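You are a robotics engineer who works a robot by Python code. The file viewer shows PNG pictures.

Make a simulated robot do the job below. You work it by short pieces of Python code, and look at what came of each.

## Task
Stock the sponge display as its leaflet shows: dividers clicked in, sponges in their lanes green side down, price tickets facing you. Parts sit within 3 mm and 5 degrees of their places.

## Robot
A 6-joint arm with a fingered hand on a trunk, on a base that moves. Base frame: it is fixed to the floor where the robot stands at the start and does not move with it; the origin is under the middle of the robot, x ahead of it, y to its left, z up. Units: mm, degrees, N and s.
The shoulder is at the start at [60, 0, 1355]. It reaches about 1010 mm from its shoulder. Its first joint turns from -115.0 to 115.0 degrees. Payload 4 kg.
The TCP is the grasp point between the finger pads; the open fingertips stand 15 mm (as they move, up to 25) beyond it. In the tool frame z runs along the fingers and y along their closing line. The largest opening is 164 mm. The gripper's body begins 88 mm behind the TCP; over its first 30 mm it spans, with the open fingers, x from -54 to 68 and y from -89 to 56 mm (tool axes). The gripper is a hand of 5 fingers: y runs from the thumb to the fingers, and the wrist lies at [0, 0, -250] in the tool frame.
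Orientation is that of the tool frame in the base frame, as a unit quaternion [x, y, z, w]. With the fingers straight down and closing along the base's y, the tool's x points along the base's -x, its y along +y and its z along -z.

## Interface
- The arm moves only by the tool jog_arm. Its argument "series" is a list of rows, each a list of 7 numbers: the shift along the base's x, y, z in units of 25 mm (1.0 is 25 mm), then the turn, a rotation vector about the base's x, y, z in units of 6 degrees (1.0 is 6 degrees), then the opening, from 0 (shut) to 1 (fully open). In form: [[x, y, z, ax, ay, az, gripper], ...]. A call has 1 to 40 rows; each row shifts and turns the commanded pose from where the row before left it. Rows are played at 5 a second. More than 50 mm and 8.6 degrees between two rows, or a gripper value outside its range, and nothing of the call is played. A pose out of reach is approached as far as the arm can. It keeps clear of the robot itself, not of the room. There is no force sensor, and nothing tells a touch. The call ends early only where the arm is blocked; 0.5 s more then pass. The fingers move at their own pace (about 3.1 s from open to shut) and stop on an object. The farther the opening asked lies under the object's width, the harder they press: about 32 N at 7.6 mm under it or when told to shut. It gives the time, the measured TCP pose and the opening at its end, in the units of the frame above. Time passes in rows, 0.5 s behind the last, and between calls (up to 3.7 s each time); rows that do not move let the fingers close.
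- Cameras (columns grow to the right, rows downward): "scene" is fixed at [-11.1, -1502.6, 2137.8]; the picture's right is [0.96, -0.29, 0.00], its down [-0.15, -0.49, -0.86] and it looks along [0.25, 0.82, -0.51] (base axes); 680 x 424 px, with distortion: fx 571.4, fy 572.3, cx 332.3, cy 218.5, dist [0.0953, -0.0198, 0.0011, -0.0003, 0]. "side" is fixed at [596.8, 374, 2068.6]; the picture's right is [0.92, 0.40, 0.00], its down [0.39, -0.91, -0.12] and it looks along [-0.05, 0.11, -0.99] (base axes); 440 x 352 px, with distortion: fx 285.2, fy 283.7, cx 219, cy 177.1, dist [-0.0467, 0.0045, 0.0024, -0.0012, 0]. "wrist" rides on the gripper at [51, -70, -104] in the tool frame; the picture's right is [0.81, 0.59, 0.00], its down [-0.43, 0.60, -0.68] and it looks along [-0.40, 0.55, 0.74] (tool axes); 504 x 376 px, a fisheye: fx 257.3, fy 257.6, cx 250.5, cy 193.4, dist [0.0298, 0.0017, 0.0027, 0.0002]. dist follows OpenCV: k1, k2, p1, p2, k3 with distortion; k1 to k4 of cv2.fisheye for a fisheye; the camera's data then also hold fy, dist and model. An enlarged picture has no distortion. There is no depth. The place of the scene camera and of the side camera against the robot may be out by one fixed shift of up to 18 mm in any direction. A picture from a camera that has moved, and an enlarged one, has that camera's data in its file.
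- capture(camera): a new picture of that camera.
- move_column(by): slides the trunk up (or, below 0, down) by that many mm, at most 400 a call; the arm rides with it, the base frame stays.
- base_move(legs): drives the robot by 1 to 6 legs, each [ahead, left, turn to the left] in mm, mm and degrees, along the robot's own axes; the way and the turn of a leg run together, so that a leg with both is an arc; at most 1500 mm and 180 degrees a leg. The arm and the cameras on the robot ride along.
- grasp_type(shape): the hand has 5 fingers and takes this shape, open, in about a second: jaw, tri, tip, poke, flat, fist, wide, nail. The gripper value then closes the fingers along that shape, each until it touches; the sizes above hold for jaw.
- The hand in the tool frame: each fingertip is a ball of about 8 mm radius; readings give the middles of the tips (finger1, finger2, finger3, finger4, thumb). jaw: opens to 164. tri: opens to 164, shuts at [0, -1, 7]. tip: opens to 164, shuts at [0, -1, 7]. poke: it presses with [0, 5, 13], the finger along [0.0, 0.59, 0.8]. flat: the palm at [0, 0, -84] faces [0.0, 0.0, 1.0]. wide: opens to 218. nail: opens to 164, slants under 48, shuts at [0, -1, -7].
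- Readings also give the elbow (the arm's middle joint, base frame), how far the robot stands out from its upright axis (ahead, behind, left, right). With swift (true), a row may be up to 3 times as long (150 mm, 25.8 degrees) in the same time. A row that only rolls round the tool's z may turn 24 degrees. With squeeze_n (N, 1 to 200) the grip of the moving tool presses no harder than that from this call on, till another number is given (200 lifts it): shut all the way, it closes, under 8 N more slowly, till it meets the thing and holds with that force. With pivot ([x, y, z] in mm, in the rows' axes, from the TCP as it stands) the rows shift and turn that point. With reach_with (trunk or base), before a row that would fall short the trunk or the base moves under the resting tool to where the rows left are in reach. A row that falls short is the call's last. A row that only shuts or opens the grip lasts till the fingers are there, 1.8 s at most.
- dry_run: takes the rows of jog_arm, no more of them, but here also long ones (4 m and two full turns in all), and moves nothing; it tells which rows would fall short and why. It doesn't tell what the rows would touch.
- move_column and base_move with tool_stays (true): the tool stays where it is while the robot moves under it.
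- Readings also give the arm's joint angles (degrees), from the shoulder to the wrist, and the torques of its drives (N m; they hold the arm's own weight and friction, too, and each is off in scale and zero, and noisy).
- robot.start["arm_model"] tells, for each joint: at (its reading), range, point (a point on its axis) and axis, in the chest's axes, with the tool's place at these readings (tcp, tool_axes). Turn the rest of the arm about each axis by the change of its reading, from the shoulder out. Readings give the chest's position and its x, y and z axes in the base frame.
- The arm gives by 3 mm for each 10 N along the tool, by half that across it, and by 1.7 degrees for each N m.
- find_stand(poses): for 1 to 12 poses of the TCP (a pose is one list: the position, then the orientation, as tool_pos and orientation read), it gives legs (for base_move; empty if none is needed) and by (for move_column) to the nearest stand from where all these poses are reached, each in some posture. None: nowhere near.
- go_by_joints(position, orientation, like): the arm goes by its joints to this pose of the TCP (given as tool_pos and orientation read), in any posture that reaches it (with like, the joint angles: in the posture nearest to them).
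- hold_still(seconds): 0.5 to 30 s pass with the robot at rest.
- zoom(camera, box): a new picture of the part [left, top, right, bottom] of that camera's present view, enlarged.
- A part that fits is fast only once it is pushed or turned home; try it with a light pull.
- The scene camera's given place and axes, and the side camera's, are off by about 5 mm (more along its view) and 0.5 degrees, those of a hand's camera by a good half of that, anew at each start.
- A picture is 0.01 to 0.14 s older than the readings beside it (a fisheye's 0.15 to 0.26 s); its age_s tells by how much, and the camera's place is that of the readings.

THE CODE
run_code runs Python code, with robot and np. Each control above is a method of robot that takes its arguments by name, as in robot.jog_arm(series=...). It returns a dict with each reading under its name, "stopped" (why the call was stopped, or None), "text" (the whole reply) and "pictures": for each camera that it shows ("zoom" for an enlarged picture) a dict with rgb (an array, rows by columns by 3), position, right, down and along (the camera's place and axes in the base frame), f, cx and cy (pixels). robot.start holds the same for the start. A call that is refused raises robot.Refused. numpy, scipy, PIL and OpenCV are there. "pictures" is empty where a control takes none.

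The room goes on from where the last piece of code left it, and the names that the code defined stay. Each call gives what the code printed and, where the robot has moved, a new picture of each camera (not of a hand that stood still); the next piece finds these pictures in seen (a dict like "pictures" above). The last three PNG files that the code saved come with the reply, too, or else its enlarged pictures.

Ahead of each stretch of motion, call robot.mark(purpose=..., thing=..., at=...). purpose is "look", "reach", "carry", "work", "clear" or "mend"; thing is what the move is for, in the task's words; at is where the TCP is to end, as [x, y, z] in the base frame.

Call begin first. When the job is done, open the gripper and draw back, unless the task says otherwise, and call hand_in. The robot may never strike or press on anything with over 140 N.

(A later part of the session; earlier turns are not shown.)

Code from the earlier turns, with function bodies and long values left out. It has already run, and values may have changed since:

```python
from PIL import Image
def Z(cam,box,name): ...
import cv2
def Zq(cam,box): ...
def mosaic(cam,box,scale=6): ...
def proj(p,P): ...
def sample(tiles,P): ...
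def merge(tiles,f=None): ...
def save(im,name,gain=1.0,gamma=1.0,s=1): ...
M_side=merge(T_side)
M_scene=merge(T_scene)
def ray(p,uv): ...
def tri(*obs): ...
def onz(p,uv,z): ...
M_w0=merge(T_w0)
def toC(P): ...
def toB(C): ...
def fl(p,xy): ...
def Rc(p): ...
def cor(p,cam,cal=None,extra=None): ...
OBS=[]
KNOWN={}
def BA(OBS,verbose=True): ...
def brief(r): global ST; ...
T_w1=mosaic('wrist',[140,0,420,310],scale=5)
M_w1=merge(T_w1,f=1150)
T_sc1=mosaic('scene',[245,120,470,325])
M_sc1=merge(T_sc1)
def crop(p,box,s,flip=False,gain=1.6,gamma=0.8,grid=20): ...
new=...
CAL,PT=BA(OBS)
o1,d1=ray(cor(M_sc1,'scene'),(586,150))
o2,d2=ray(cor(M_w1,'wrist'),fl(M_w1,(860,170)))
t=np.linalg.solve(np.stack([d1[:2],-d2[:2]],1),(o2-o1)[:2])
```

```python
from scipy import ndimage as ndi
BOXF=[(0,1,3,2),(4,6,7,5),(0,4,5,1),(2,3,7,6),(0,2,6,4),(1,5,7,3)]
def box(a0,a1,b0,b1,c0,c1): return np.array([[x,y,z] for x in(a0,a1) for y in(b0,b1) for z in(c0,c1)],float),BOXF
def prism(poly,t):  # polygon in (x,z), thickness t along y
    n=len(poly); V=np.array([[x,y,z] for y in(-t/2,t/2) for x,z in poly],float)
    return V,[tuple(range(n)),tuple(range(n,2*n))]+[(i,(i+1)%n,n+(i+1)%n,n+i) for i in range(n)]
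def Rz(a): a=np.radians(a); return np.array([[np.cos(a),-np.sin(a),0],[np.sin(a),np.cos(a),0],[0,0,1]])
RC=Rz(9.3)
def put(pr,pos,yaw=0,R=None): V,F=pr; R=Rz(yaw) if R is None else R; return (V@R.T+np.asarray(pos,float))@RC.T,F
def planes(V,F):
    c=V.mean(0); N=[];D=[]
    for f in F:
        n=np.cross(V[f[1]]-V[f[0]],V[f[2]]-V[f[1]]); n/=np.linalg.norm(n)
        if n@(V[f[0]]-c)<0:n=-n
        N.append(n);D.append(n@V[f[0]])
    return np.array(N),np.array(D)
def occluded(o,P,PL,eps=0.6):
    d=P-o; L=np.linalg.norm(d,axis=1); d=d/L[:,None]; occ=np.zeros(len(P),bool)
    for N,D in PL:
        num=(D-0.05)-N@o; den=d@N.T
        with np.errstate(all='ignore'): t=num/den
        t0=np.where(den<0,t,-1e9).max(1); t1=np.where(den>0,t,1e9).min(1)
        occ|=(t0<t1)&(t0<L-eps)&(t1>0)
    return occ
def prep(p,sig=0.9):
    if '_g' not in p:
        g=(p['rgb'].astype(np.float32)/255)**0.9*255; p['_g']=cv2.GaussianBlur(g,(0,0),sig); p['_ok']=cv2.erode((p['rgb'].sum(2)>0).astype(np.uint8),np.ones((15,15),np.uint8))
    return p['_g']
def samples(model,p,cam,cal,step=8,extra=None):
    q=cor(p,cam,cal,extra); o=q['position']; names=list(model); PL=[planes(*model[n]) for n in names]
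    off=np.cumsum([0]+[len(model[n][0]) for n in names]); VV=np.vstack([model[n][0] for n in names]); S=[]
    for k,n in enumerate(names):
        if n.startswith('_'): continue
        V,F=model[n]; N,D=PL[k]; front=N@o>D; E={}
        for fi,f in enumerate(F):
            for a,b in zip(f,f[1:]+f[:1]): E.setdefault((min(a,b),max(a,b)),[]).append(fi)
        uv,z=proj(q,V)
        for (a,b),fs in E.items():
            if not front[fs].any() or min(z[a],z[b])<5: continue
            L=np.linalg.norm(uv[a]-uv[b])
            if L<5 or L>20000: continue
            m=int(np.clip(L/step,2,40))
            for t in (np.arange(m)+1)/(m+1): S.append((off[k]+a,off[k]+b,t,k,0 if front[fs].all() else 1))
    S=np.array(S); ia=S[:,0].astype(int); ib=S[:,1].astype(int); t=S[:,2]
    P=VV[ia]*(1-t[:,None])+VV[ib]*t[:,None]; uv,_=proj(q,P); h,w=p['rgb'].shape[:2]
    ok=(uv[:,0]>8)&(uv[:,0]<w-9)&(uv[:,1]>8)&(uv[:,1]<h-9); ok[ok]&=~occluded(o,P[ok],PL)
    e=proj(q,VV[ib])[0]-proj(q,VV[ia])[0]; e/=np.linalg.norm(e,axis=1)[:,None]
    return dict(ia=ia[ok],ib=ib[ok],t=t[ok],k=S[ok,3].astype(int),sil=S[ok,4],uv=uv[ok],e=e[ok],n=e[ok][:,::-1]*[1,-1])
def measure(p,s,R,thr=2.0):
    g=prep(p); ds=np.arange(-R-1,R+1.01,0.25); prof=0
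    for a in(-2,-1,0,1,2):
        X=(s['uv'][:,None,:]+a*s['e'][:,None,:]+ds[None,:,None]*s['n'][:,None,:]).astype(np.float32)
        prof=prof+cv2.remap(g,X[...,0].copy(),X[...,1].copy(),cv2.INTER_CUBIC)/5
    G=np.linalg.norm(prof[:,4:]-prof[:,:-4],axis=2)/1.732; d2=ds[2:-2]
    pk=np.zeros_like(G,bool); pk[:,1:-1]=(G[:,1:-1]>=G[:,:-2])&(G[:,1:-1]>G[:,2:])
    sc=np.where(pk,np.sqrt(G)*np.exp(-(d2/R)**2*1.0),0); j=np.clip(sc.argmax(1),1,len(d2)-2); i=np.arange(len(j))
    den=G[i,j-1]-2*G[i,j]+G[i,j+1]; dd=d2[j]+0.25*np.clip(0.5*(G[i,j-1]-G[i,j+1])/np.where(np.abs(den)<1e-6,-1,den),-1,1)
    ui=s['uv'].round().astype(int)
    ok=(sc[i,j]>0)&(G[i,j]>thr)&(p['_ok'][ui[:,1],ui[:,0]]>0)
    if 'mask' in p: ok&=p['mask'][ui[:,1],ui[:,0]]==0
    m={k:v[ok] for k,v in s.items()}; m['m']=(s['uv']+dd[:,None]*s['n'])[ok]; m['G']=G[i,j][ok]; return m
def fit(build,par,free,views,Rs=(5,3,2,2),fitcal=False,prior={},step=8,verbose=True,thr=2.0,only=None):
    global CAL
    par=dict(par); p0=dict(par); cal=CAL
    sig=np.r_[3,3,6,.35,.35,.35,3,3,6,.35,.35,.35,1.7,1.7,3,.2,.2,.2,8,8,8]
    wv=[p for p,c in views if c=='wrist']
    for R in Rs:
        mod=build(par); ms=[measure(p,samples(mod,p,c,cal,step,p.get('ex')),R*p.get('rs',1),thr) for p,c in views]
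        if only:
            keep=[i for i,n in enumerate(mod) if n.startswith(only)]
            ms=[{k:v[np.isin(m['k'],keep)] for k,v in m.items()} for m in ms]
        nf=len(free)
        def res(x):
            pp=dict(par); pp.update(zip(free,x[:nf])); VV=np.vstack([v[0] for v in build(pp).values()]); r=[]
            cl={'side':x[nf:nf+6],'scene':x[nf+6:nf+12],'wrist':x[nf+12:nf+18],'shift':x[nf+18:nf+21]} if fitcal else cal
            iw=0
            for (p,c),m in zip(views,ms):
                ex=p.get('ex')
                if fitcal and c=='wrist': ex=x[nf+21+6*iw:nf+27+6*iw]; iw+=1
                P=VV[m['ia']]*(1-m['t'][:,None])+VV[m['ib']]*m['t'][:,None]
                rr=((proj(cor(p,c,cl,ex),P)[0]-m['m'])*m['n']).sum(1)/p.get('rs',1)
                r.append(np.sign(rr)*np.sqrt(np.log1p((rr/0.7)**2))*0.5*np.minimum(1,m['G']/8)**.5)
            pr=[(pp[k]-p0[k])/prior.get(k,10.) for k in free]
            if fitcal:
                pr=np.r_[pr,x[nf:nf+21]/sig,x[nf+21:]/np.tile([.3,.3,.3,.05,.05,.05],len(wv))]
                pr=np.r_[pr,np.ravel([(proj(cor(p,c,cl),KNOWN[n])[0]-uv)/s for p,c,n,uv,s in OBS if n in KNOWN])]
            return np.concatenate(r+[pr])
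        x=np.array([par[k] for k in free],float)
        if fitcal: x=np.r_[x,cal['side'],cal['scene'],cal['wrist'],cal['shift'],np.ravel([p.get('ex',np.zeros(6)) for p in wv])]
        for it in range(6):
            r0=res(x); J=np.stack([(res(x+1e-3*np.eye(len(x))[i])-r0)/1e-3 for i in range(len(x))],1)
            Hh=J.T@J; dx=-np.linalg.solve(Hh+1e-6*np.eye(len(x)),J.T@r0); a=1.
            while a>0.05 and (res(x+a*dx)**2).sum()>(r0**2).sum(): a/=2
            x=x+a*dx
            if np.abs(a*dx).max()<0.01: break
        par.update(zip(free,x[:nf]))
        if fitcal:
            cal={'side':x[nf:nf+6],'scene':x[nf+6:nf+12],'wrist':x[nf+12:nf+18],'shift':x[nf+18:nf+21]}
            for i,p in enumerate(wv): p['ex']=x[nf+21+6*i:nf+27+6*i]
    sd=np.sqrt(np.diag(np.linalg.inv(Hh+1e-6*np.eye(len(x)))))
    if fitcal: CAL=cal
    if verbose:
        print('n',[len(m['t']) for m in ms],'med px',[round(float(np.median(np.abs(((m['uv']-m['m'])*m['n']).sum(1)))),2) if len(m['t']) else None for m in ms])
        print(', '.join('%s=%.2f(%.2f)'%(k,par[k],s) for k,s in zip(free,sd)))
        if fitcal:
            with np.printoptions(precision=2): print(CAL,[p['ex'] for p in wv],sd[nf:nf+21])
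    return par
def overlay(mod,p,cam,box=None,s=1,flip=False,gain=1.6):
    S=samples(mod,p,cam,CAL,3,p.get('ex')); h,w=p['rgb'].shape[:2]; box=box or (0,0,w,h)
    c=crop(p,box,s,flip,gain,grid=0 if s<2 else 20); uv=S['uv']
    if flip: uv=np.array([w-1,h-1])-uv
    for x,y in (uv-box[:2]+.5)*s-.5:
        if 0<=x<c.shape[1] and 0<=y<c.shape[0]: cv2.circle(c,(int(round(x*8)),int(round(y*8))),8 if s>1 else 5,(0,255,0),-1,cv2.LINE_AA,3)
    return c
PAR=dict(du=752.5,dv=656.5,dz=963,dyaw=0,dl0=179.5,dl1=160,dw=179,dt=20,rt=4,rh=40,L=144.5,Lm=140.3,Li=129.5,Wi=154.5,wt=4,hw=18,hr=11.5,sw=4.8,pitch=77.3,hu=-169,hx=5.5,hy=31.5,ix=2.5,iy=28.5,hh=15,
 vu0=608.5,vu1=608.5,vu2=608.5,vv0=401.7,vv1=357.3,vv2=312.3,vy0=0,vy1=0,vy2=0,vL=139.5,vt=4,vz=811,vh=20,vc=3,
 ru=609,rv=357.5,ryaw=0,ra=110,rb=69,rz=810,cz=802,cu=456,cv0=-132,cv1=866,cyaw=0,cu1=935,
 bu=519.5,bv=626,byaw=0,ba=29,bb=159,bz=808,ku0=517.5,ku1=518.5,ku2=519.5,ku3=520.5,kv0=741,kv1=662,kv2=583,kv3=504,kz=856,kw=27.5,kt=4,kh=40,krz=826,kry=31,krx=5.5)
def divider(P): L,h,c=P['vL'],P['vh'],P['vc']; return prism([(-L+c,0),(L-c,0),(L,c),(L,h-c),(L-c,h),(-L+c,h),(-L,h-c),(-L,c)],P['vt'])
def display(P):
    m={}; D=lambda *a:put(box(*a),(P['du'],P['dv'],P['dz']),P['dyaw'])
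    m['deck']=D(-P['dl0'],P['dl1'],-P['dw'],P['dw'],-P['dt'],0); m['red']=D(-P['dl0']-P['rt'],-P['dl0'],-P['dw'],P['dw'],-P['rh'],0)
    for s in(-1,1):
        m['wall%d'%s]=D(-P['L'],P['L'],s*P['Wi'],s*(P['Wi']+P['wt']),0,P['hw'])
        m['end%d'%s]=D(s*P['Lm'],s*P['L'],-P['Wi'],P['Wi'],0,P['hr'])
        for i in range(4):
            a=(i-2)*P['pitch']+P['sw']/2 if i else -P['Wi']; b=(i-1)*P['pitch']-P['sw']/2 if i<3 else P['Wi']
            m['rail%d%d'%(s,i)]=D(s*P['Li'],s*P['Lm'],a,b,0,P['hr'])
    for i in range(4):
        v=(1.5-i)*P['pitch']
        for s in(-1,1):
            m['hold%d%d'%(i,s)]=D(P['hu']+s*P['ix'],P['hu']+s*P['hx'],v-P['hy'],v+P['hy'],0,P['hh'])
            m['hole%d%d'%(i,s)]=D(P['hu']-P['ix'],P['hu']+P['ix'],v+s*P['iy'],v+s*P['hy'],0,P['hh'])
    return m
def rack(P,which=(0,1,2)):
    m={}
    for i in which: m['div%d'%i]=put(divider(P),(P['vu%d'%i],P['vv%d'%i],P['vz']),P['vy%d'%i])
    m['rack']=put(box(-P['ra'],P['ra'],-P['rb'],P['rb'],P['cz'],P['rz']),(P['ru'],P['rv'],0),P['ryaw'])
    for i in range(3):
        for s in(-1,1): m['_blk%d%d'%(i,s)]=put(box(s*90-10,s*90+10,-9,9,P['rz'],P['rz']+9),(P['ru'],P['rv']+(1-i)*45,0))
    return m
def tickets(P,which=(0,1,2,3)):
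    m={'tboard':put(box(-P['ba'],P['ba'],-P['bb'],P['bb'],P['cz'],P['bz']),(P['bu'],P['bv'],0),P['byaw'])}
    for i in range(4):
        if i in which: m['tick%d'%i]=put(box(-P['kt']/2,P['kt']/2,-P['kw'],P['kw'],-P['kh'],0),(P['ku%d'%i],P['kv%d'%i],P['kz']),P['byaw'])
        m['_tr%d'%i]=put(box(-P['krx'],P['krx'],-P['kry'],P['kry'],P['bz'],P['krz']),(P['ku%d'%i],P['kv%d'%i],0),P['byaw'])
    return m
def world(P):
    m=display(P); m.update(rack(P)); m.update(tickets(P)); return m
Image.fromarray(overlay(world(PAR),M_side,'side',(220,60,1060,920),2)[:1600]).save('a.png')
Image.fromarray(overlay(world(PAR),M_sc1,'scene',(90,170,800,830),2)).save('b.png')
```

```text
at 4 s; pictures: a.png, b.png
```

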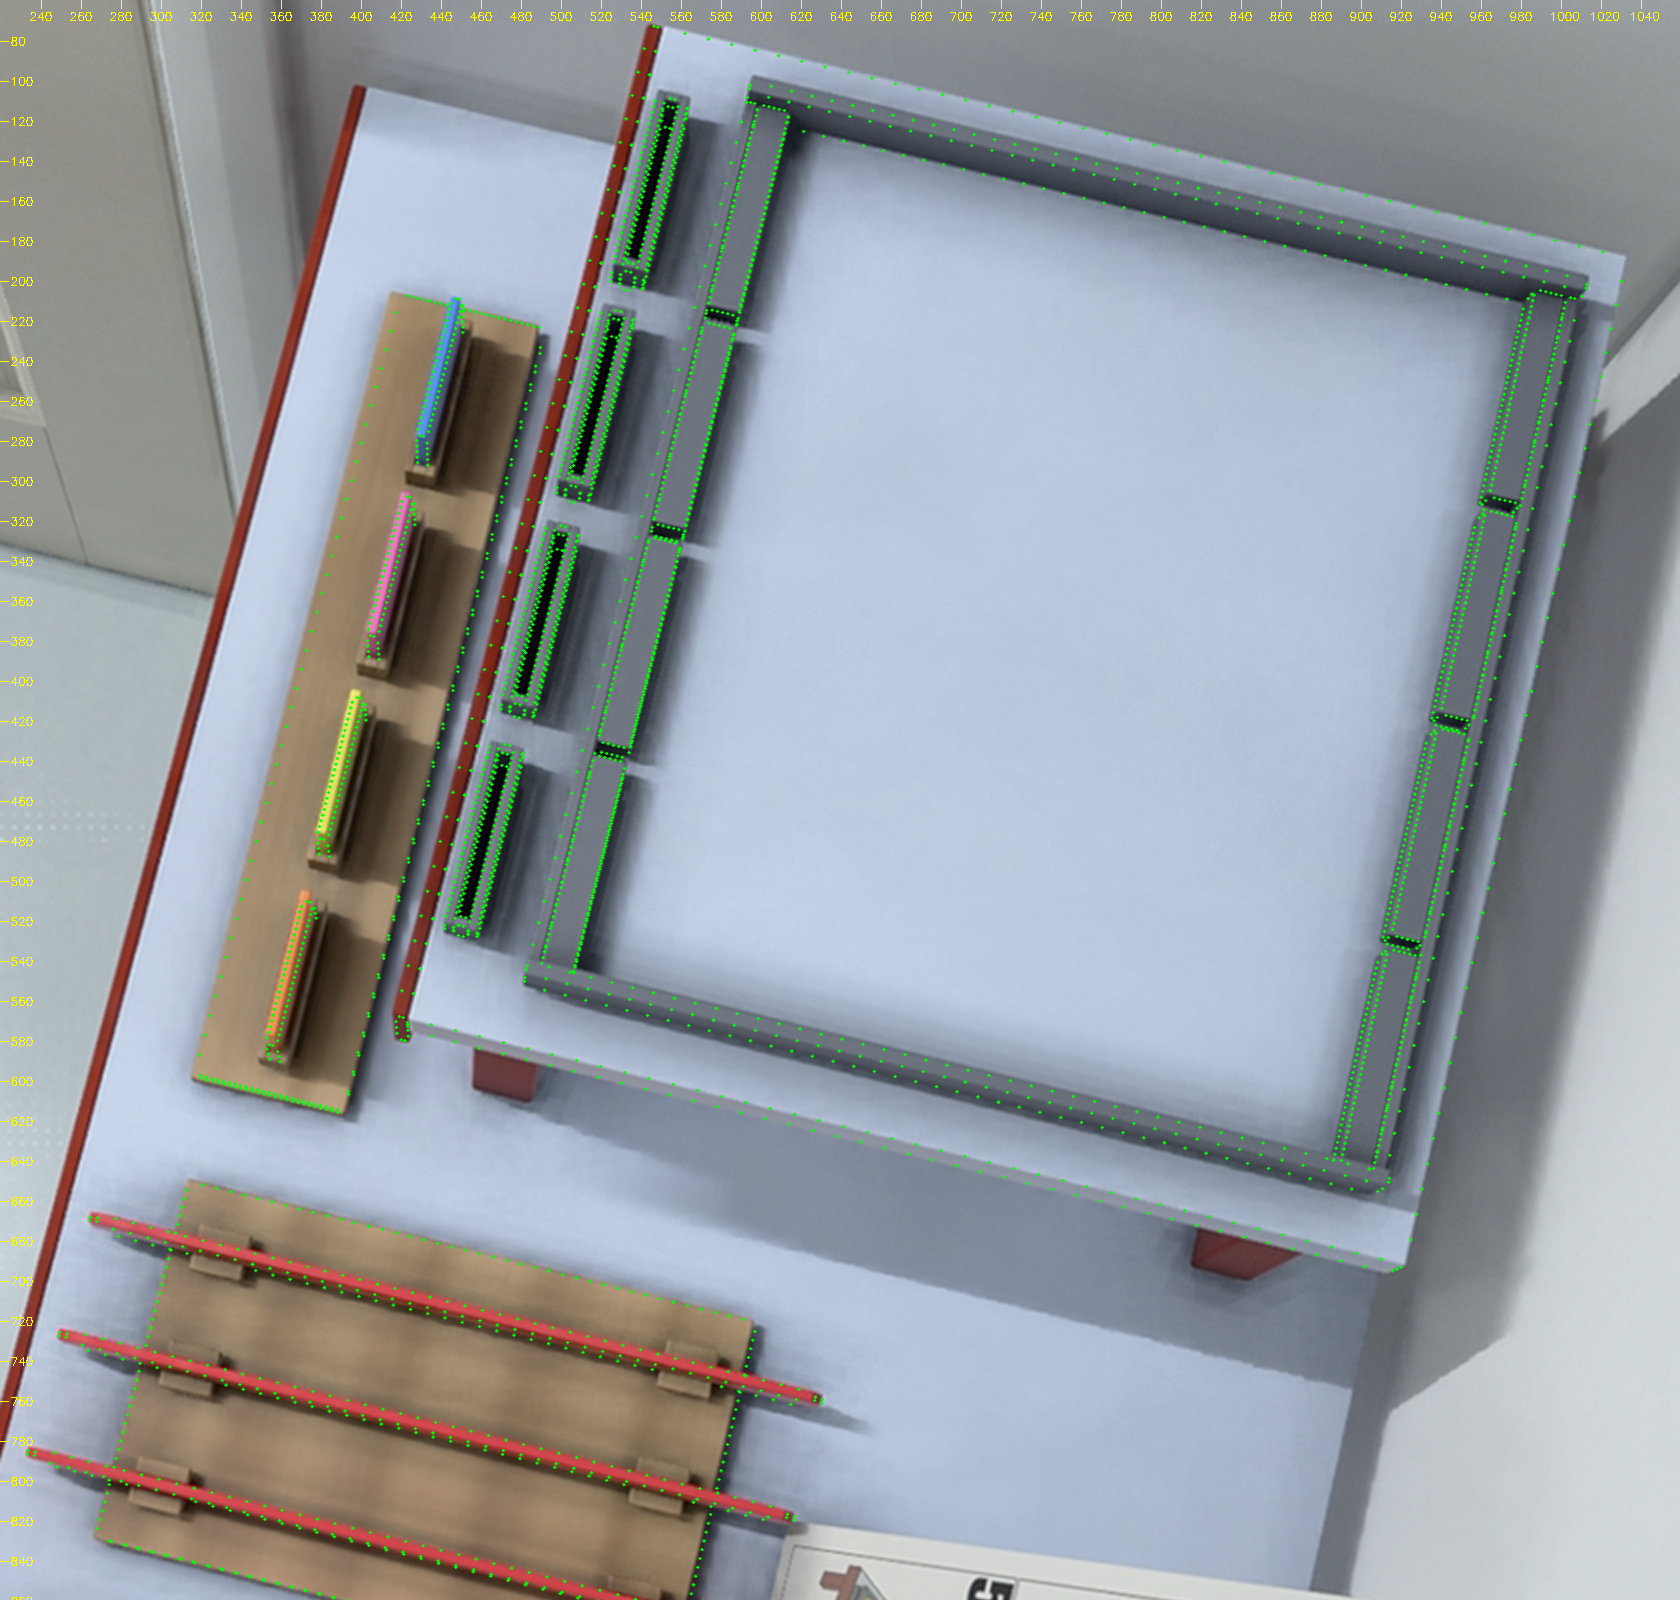

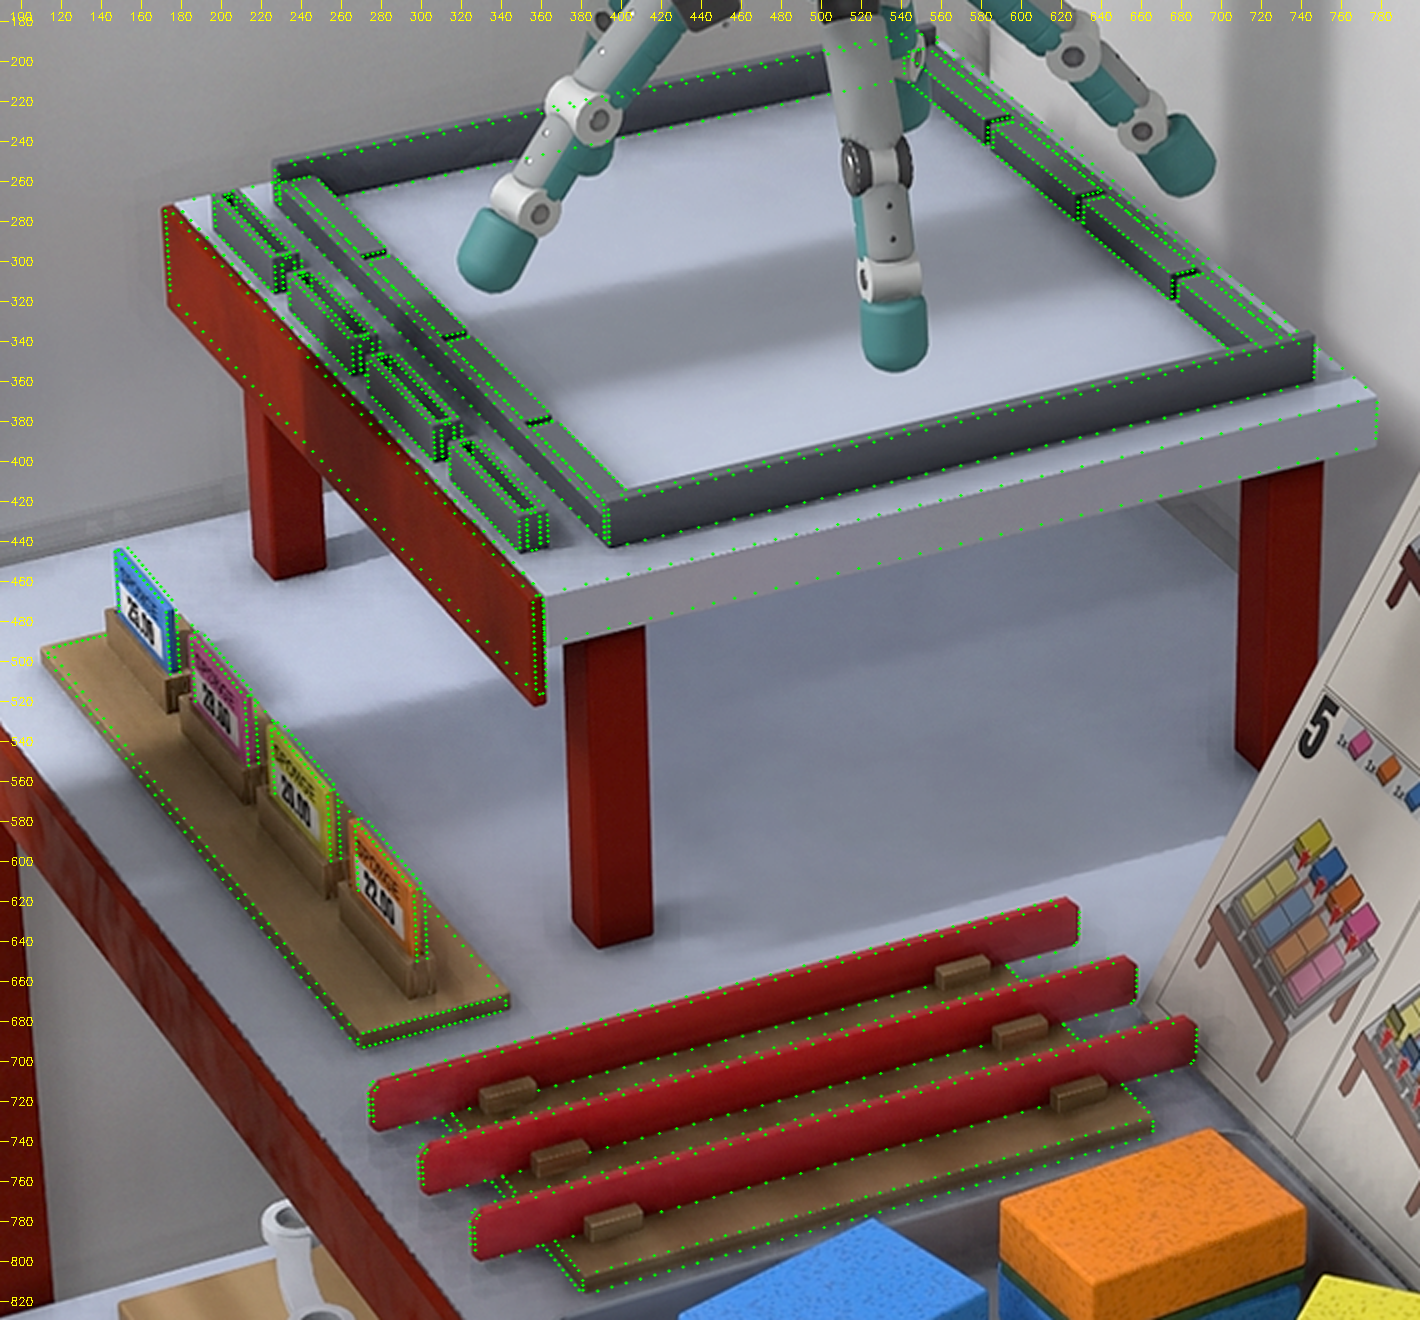

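```python
tops={'A':[(198,970),(321,968),(320,1051),(199,1053)],'B':[(374,997),(490,1012),(478,1099),(359,1078)],'C':[(191,1272),(178,1148),(262,1133),(277,1260)],
'D':[(339,1204),(443,1146),(484,1217),(380,1277)],'E':[(190,1300),(308,1326),(291,1411),(171,1385)],'F':[(328,1321),(449,1350),(431,1438),(310,1407)]}
cs=cor(M_side,'side')
for k,c in tops.items():
    X=toC(np.array([onz(cs,uv,867) for uv in c])); d=(X[1]-X[0]+X[2]-X[3])/2
    PAR.update({k+'1u':X[:,0].mean(),k+'1v':X[:,1].mean(),k+'1y':np.degrees(np.arctan2(d[1],d[0]))}); print(k,X.mean(0),PAR[k+'1y'],np.linalg.norm(d),np.linalg.norm((X[0]-X[3]+X[1]-X[2])/2))
PAR.update(sL=42.5,sW=29,sh=31,sz=805.5,sg=6)
def low(k,a,b,ia,ib):
    loc={'FL':(-1,1),'BL':(1,1),'BR':(1,-1),'FR':(-1,-1)}; A,B=[toC(onz(cs,x,836))[:2] for x in(a,b)]; la,lb=[np.array(loc[i])*[42.5,29] for i in(ia,ib)]
    y=np.degrees(np.arctan2(*(B-A)[::-1])-np.arctan2(*(lb-la)[::-1])); c=(A+B)/2-Rz(y)[:2,:2]@((la+lb)/2); y=(y+180)%360-180
    PAR.update({k+'0u':c[0],k+'0v':c[1],k+'0y':y}); print(k,c,y)
low('A',(317,964),(212,1059),'BL','FR'); low('B',(382,987),(357,1063),'FL','FR'); low('C',(184,1139),(262,1128),'BL','BR'); low('D',(437,1135),(486,1203),'BL','BR'); low('E',(203,1284),(314,1322),'FL','BL'); low('F',(333,1304),(448,1327),'FL','BL')
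def sponge(P): return box(-P['sL'],P['sL'],-P['sW'],P['sW'],0,P['sh'])
INTRAY=[k+l for k in 'ABCDEF' for l in '01']
PAR.update(tu=599,tv=60,tyaw=0,ta=137,tb=180,tz=832,tt=4)
def tray(P,which=None):
    m={}
    for k in (INTRAY if which is None else which): m['sp'+k]=put(sponge(P),(P[k+'u'],P[k+'v'],P['sz']+P['sh']*int(k[1])),P[k+'y'])
    for s in(-1,1):
        m['trayu%d'%s]=put(box(s*P['ta'],s*(P['ta']-P['tt']),-P['tb']+10,P['tb']-10,P['cz'],P['tz']),(P['tu'],P['tv'],0),P['tyaw'])
        m['trayv%d'%s]=put(box(-P['ta']+10,P['ta']-10,s*P['tb'],s*(P['tb']-P['tt']),P['cz'],P['tz']),(P['tu'],P['tv'],0),P['tyaw'])
    return m
for a,b in [((193,884),(361,836)),((74,1355),(598,1133)),((433,1446),(978,1000))]: print(toC(tri((cs,a),(cor(M_sc1,'scene'),b))[0]))
def polymask(p,polys,flip=False):
    m=np.zeros(p['rgb'].shape[:2],np.uint8)
    for q in polys: cv2.fillPoly(m,[np.array(q,np.int32)],1)
    p['mask']=m[::-1,::-1].copy() if flip else m
polymask(M_sc1,[[(400,0),(600,0),(705,250),(690,275),(655,265),(562,175),(560,360),(512,360),(497,200),(440,200),(400,260),(375,265),(345,322),(312,305),(385,160)]])
polymask(M_scene,[[(450,0),(790,0),(810,400),(897,560),(890,590),(850,590),(780,460),(780,680),(730,680),(705,460),(640,480),(570,645),(522,640),(530,480),(620,300),(620,150)]])
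polymask(M_w1,[[(0,0),(640,0),(640,200),(550,330),(530,540),(545,690),(500,740),(390,750),(250,1040),(215,1300),(0,1700)],[(1020,0),(1180,0),(1172,440),(1100,475),(1035,440)]],True)
polymask(M_w0,[[(0,0),(1113,0),(1113,600),(1000,250),(730,150),(710,480),(610,495),(590,190),(295,200),(265,400),(200,690),(170,1000),(200,1335),(0,1335)]],True)
Image.fromarray(overlay(tray(PAR),M_side,'side',(40,860,580,1470),2)).save('a.png')
Image.fromarray(overlay(tray(PAR),M_w0,'wrist',(170,560,880,1190),2,True)).save('b.png')
```

```text
A [532.9 162.7 867. ] 15.022562399205286 85.56784583168152 57.400406223239216
B [651.7 167.  867. ] 5.538565193733911 83.15094666215863 58.55182376722282
C [544.7  30.2 867. ] 111.496173913749 85.23979045845627 59.400250792887064
D [669.9  56.2 867. ] 43.01270255629602 82.09325967468621 56.19303935559309
E [579.6 -65.8 867. ] 2.2505681788538774 83.55699287591167 57.25764464551079
F [676.1 -57.5 867. ] 0.7064749252241946 85.17727215292336 58.477029331736404
A [533.8 160.3] 21.842194713486833
B [651.8 166.3] -4.097980950427512
C [542.9  30.6] 111.96356802946076
D [671.   54.7] 50.5148940560112
E [579.4 -65.8] -4.135271256821824
F [675.5 -51.4] 3.1753881463023106
[460.3 235.2 831.8]
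[ 463.3 -103.7  831.1]
[ 725.2 -100.8  836.1]
at 4 s; pictures: a.png, b.png
```

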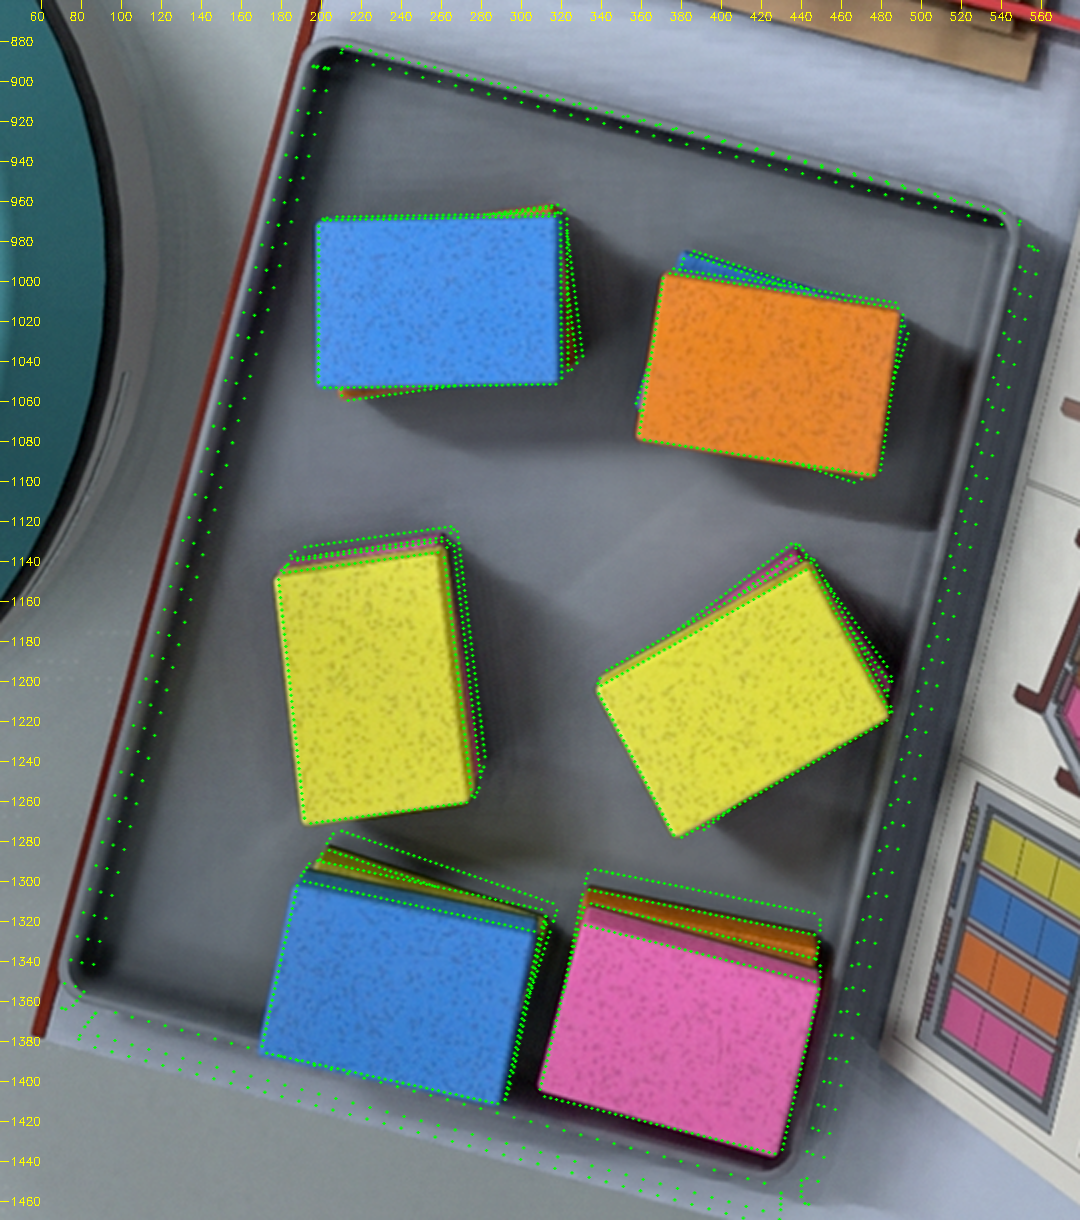

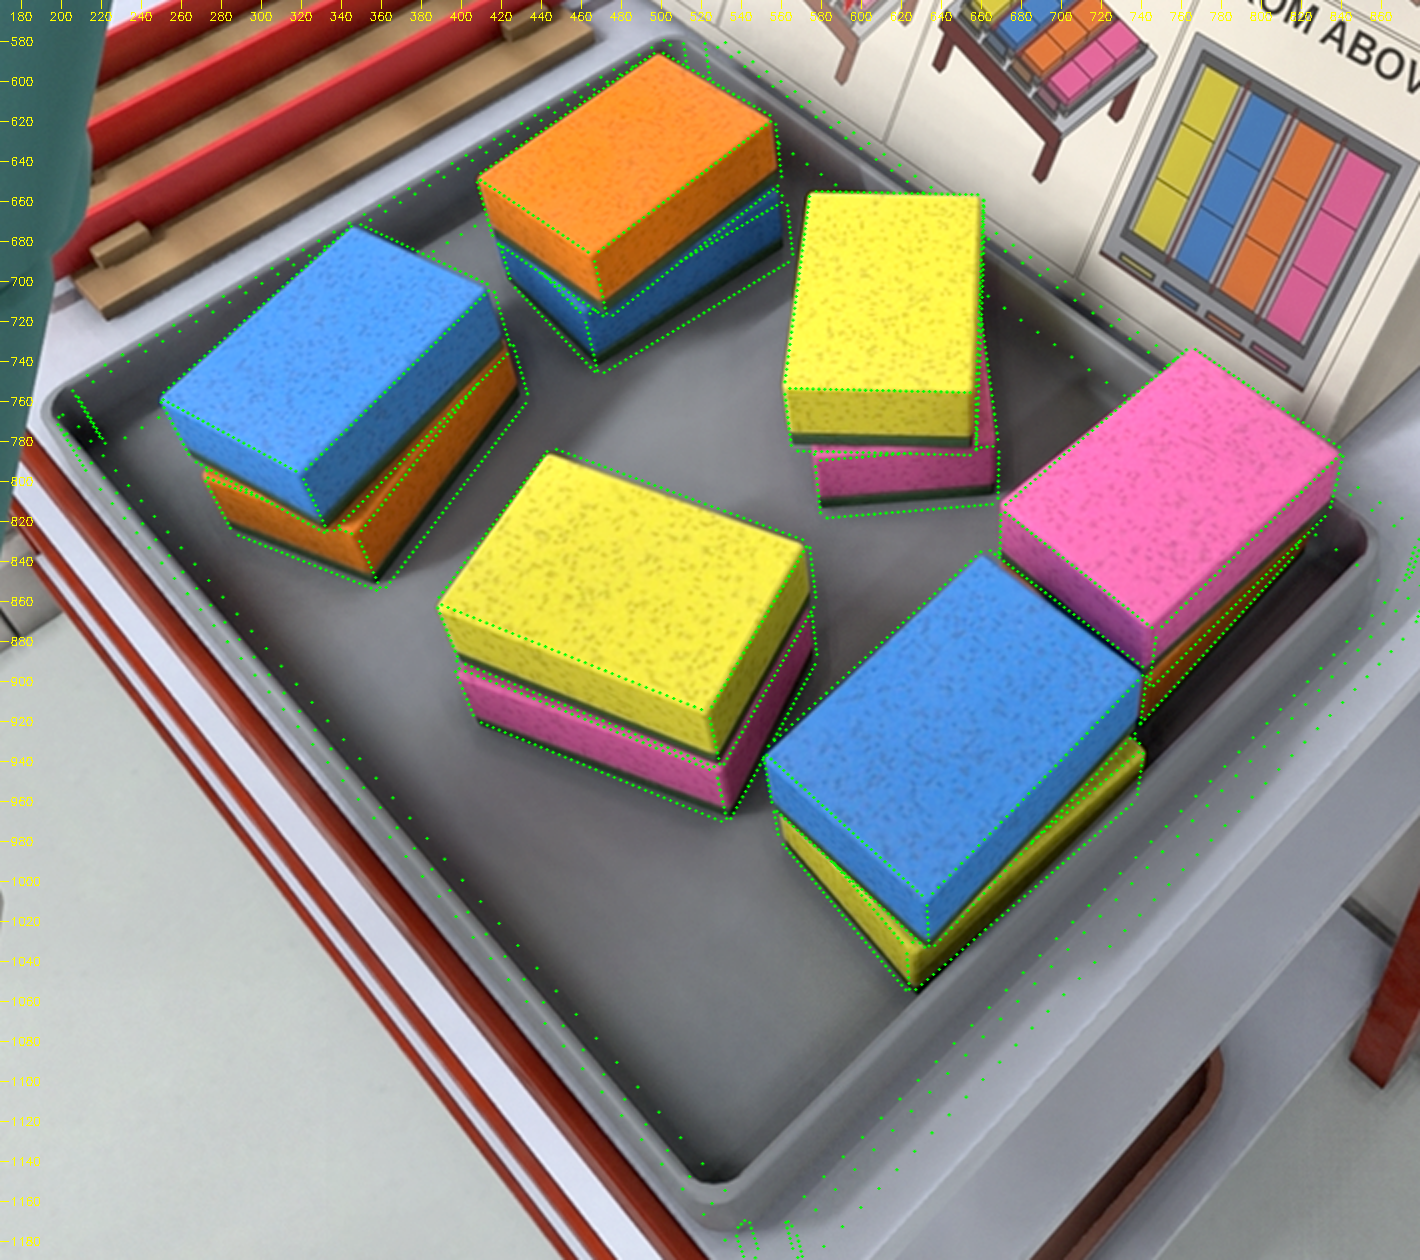

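```python
PAR.update(tu=594,tv=66,ta=137,tb=174,sh=30,sz=807.5,sg=5.5)
def spg(P,name,pos,yaw=0,R=None):
    return {name:put(box(-P['sL'],P['sL'],-P['sW'],P['sW'],P['sg'],P['sh']),pos,yaw,R),name+'g':put(box(-P['sL'],P['sL'],-P['sW'],P['sW'],0,P['sg']),pos,yaw,R)}
def tray(P,which=None,pre='_'):
    m={}
    for k in (INTRAY if which is None else which): m.update(spg(P,'sp'+k,(P[k+'u'],P[k+'v'],P['sz']+P['sh']*int(k[1])),P[k+'y']))
    for s in(-1,1):
        m[pre+'trayu%d'%s]=put(box(s*P['ta'],s*(P['ta']-P['tt']),-P['tb']+10,P['tb']-10,P['cz'],P['tz']),(P['tu'],P['tv'],0),P['tyaw'])
        m[pre+'trayv%d'%s]=put(box(-P['ta']+10,P['ta']-10,s*P['tb'],s*(P['tb']-P['tt']),P['cz'],P['tz']),(P['tu'],P['tv'],0),P['tyaw'])
    return m
def world(P):
    m=display(P); m.update(rack(P)); m.update(tickets(P)); m.update(tray(P)); return m
import time; t0=time.time()
PAR.update(hw=20,ku0=517,ku1=517.3,ku2=517.6,ku3=518,bu=518.5,rh=44)
V0=[(M_side,'side'),(M_sc1,'scene'),(M_w0,'wrist'),(M_w1,'wrist')]
M_w0['rs']=1.3; M_w1['rs']=1.5
skip=('cu','cv0','cv1','cyaw','cu1','krz','kry','krx','kh','tu','tv','tyaw','ta','tb','tz','tt')
FREE=[k for k in PAR if k not in skip]
PAR=fit(world,PAR,FREE,V0,Rs=(4,3,2),fitcal=True,step=14,prior={k:3 for k in PAR})
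print(time.time()-t0)
```

```text
n [2036, 1594, 1135, 1749] med px [0.3, 0.35, 0.36, 0.32]
du=754.76(0.69), dv=656.22(0.72), dz=963.83(0.79), dyaw=-0.20(0.05), dl0=178.99(0.20), dl1=160.40(0.24), dw=180.07(0.23), dt=21.11(0.25), rt=5.57(0.12), rh=43.71(0.46), L=144.60(0.17), Lm=140.18(0.18), Li=129.06(0.16), Wi=154.41(0.21), wt=5.47(0.14), hw=19.69(0.14), hr=11.70(0.17), sw=4.91(0.33), pitch=78.10(0.14), hu=-168.86(0.19), hx=5.63(0.09), hy=31.98(0.16), ix=2.73(0.12), iy=28.76(0.25), hh=15.72(0.20), vu0=610.13(0.59), vu1=610.02(0.58), vu2=609.82(0.57), vv0=402.45(0.57), vv1=357.61(0.56), vv2=312.76(0.54), vy0=-0.20(0.07), vy1=-0.19(0.07), vy2=-0.21(0.07), vL=139.22(0.22), vt=3.72(0.08), vz=812.08(0.80), vh=19.60(0.19), vc=3.22(0.35), ru=610.01(0.55), rv=357.86(0.56), ryaw=-0.21(0.08), ra=109.65(0.15), rb=69.65(0.11), rz=810.91(0.82), cz=804.23(0.83), bu=521.04(0.66), bv=625.17(0.74), byaw=0.34(0.07), ba=29.76(0.09), bb=160.08(0.32), bz=811.52(0.86), ku0=519.93(0.75), ku1=520.48(0.70), ku2=520.98(0.65), ku3=521.53(0.61), kv0=741.14(1.08), kv1=663.70(0.86), kv2=585.29(0.81), kv3=507.60(0.74), kz=855.83(0.92), kw=27.81(0.27), kt=3.80(0.17), A1u=533.27(0.52), A1v=163.04(0.53), A1y=15.00(0.23), B1u=651.92(0.51), B1v=166.33(0.53), B1y=4.94(0.17), C1u=544.34(0.51), C1v=29.77(0.53), C1y=111.60(0.24), D1u=670.10(0.53), D1v=56.39(0.55), D1y=42.77(0.26), E1u=578.42(0.52), E1v=-66.47(0.54), E1y=2.35(0.22), F1u=675.76(0.55), F1v=-57.07(0.55), F1y=-1.30(0.25), sL=41.92(0.06), sW=28.39(0.06), sh=29.08(0.12), sz=809.16(0.80), sg=6.32(0.14), A0u=533.85(0.53), A0v=160.84(0.55), A0y=22.23(0.30), B0u=652.00(0.52), B0v=168.46(0.54), B0y=-2.29(0.19), C0u=542.23(0.52), C0v=28.76(0.55), C0y=113.62(0.29), D0u=671.58(0.55), D0v=54.86(0.57), D0y=49.84(0.40), E0u=578.53(0.55), E0v=-67.39(0.58), E0y=-3.69(0.42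), F0u=675.84(0.74), F0v=-54.84(0.58), F0y=2.63(0.47)
{'side': array([-1.21,  6.48, -1.42,  0.17,  0.41,  0.1 ]), 'scene': array([-3.73,  0.97, 11.61,  0.24,  0.09,  0.37]), 'wrist': array([-4.11,  1.55,  2.55, -0.24,  0.13,  0.3 ]), 'shift': array([-11.61, -10.45,  -8.95])} [array([ 0.15, -0.17, -0.07,  0.01,  0.02,  0.04]), array([-0.27,  0.22,  0.1 , -0.03, -0.01, -0.02])] [2.36 2.37 3.18 0.06 0.06 0.05 2.28 2.47 3.3  0.04 0.04 0.04 0.58 0.68 0.75 0.05 0.05 0.06 2.31 2.69 3.16]
27.00155282020569
at 4 s; pictures: none, as the robot has not moved
```

```python
r=robot.move_column(by=-130); brief(r)
T_w2=mosaic('wrist',[140,0,420,310],scale=4); M_w2=merge(T_w2,f=900); ST2=ST
print(M_w2['rgb'].shape)
Image.fromarray(overlay(world(PAR),M_w2,'wrist',None,1,True)).save('a.png')
T_sc2=mosaic('scene',[245,120,400,270]); M_sc2=merge(T_sc2)
T_sd2=mosaic('side',[150,60,330,260]); M_sd2=merge(T_sd2)
Image.fromarray(overlay(world(PAR),M_sd2,'side')).save('b.png')
```

```text
t 6.1 stop None C [ 595.   304.9 1054.2] rot(cart zyx) [-8.96, 0.11, -0.11] open 163.8
 tips [[112.2, -35.4, -10.9], [53.0, 72.8, 7.7], [-52.7, 72.9, 6.9], [-111.7, -36.2, -11.2], [0.6, -90.0, 6.8]]
 j [12.5, 15.0, 0.0, 118.6, -0.1, 46.4, -102.4] tq [0.09, -16.84, 0.15, -9.46, 0.03, -0.16, -0.34] chest [40.8, 491.2, 1224.5]
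(1613, 1367, 3)
at 6 s; pictures: scene, wrist, side, a.png, b.png
```

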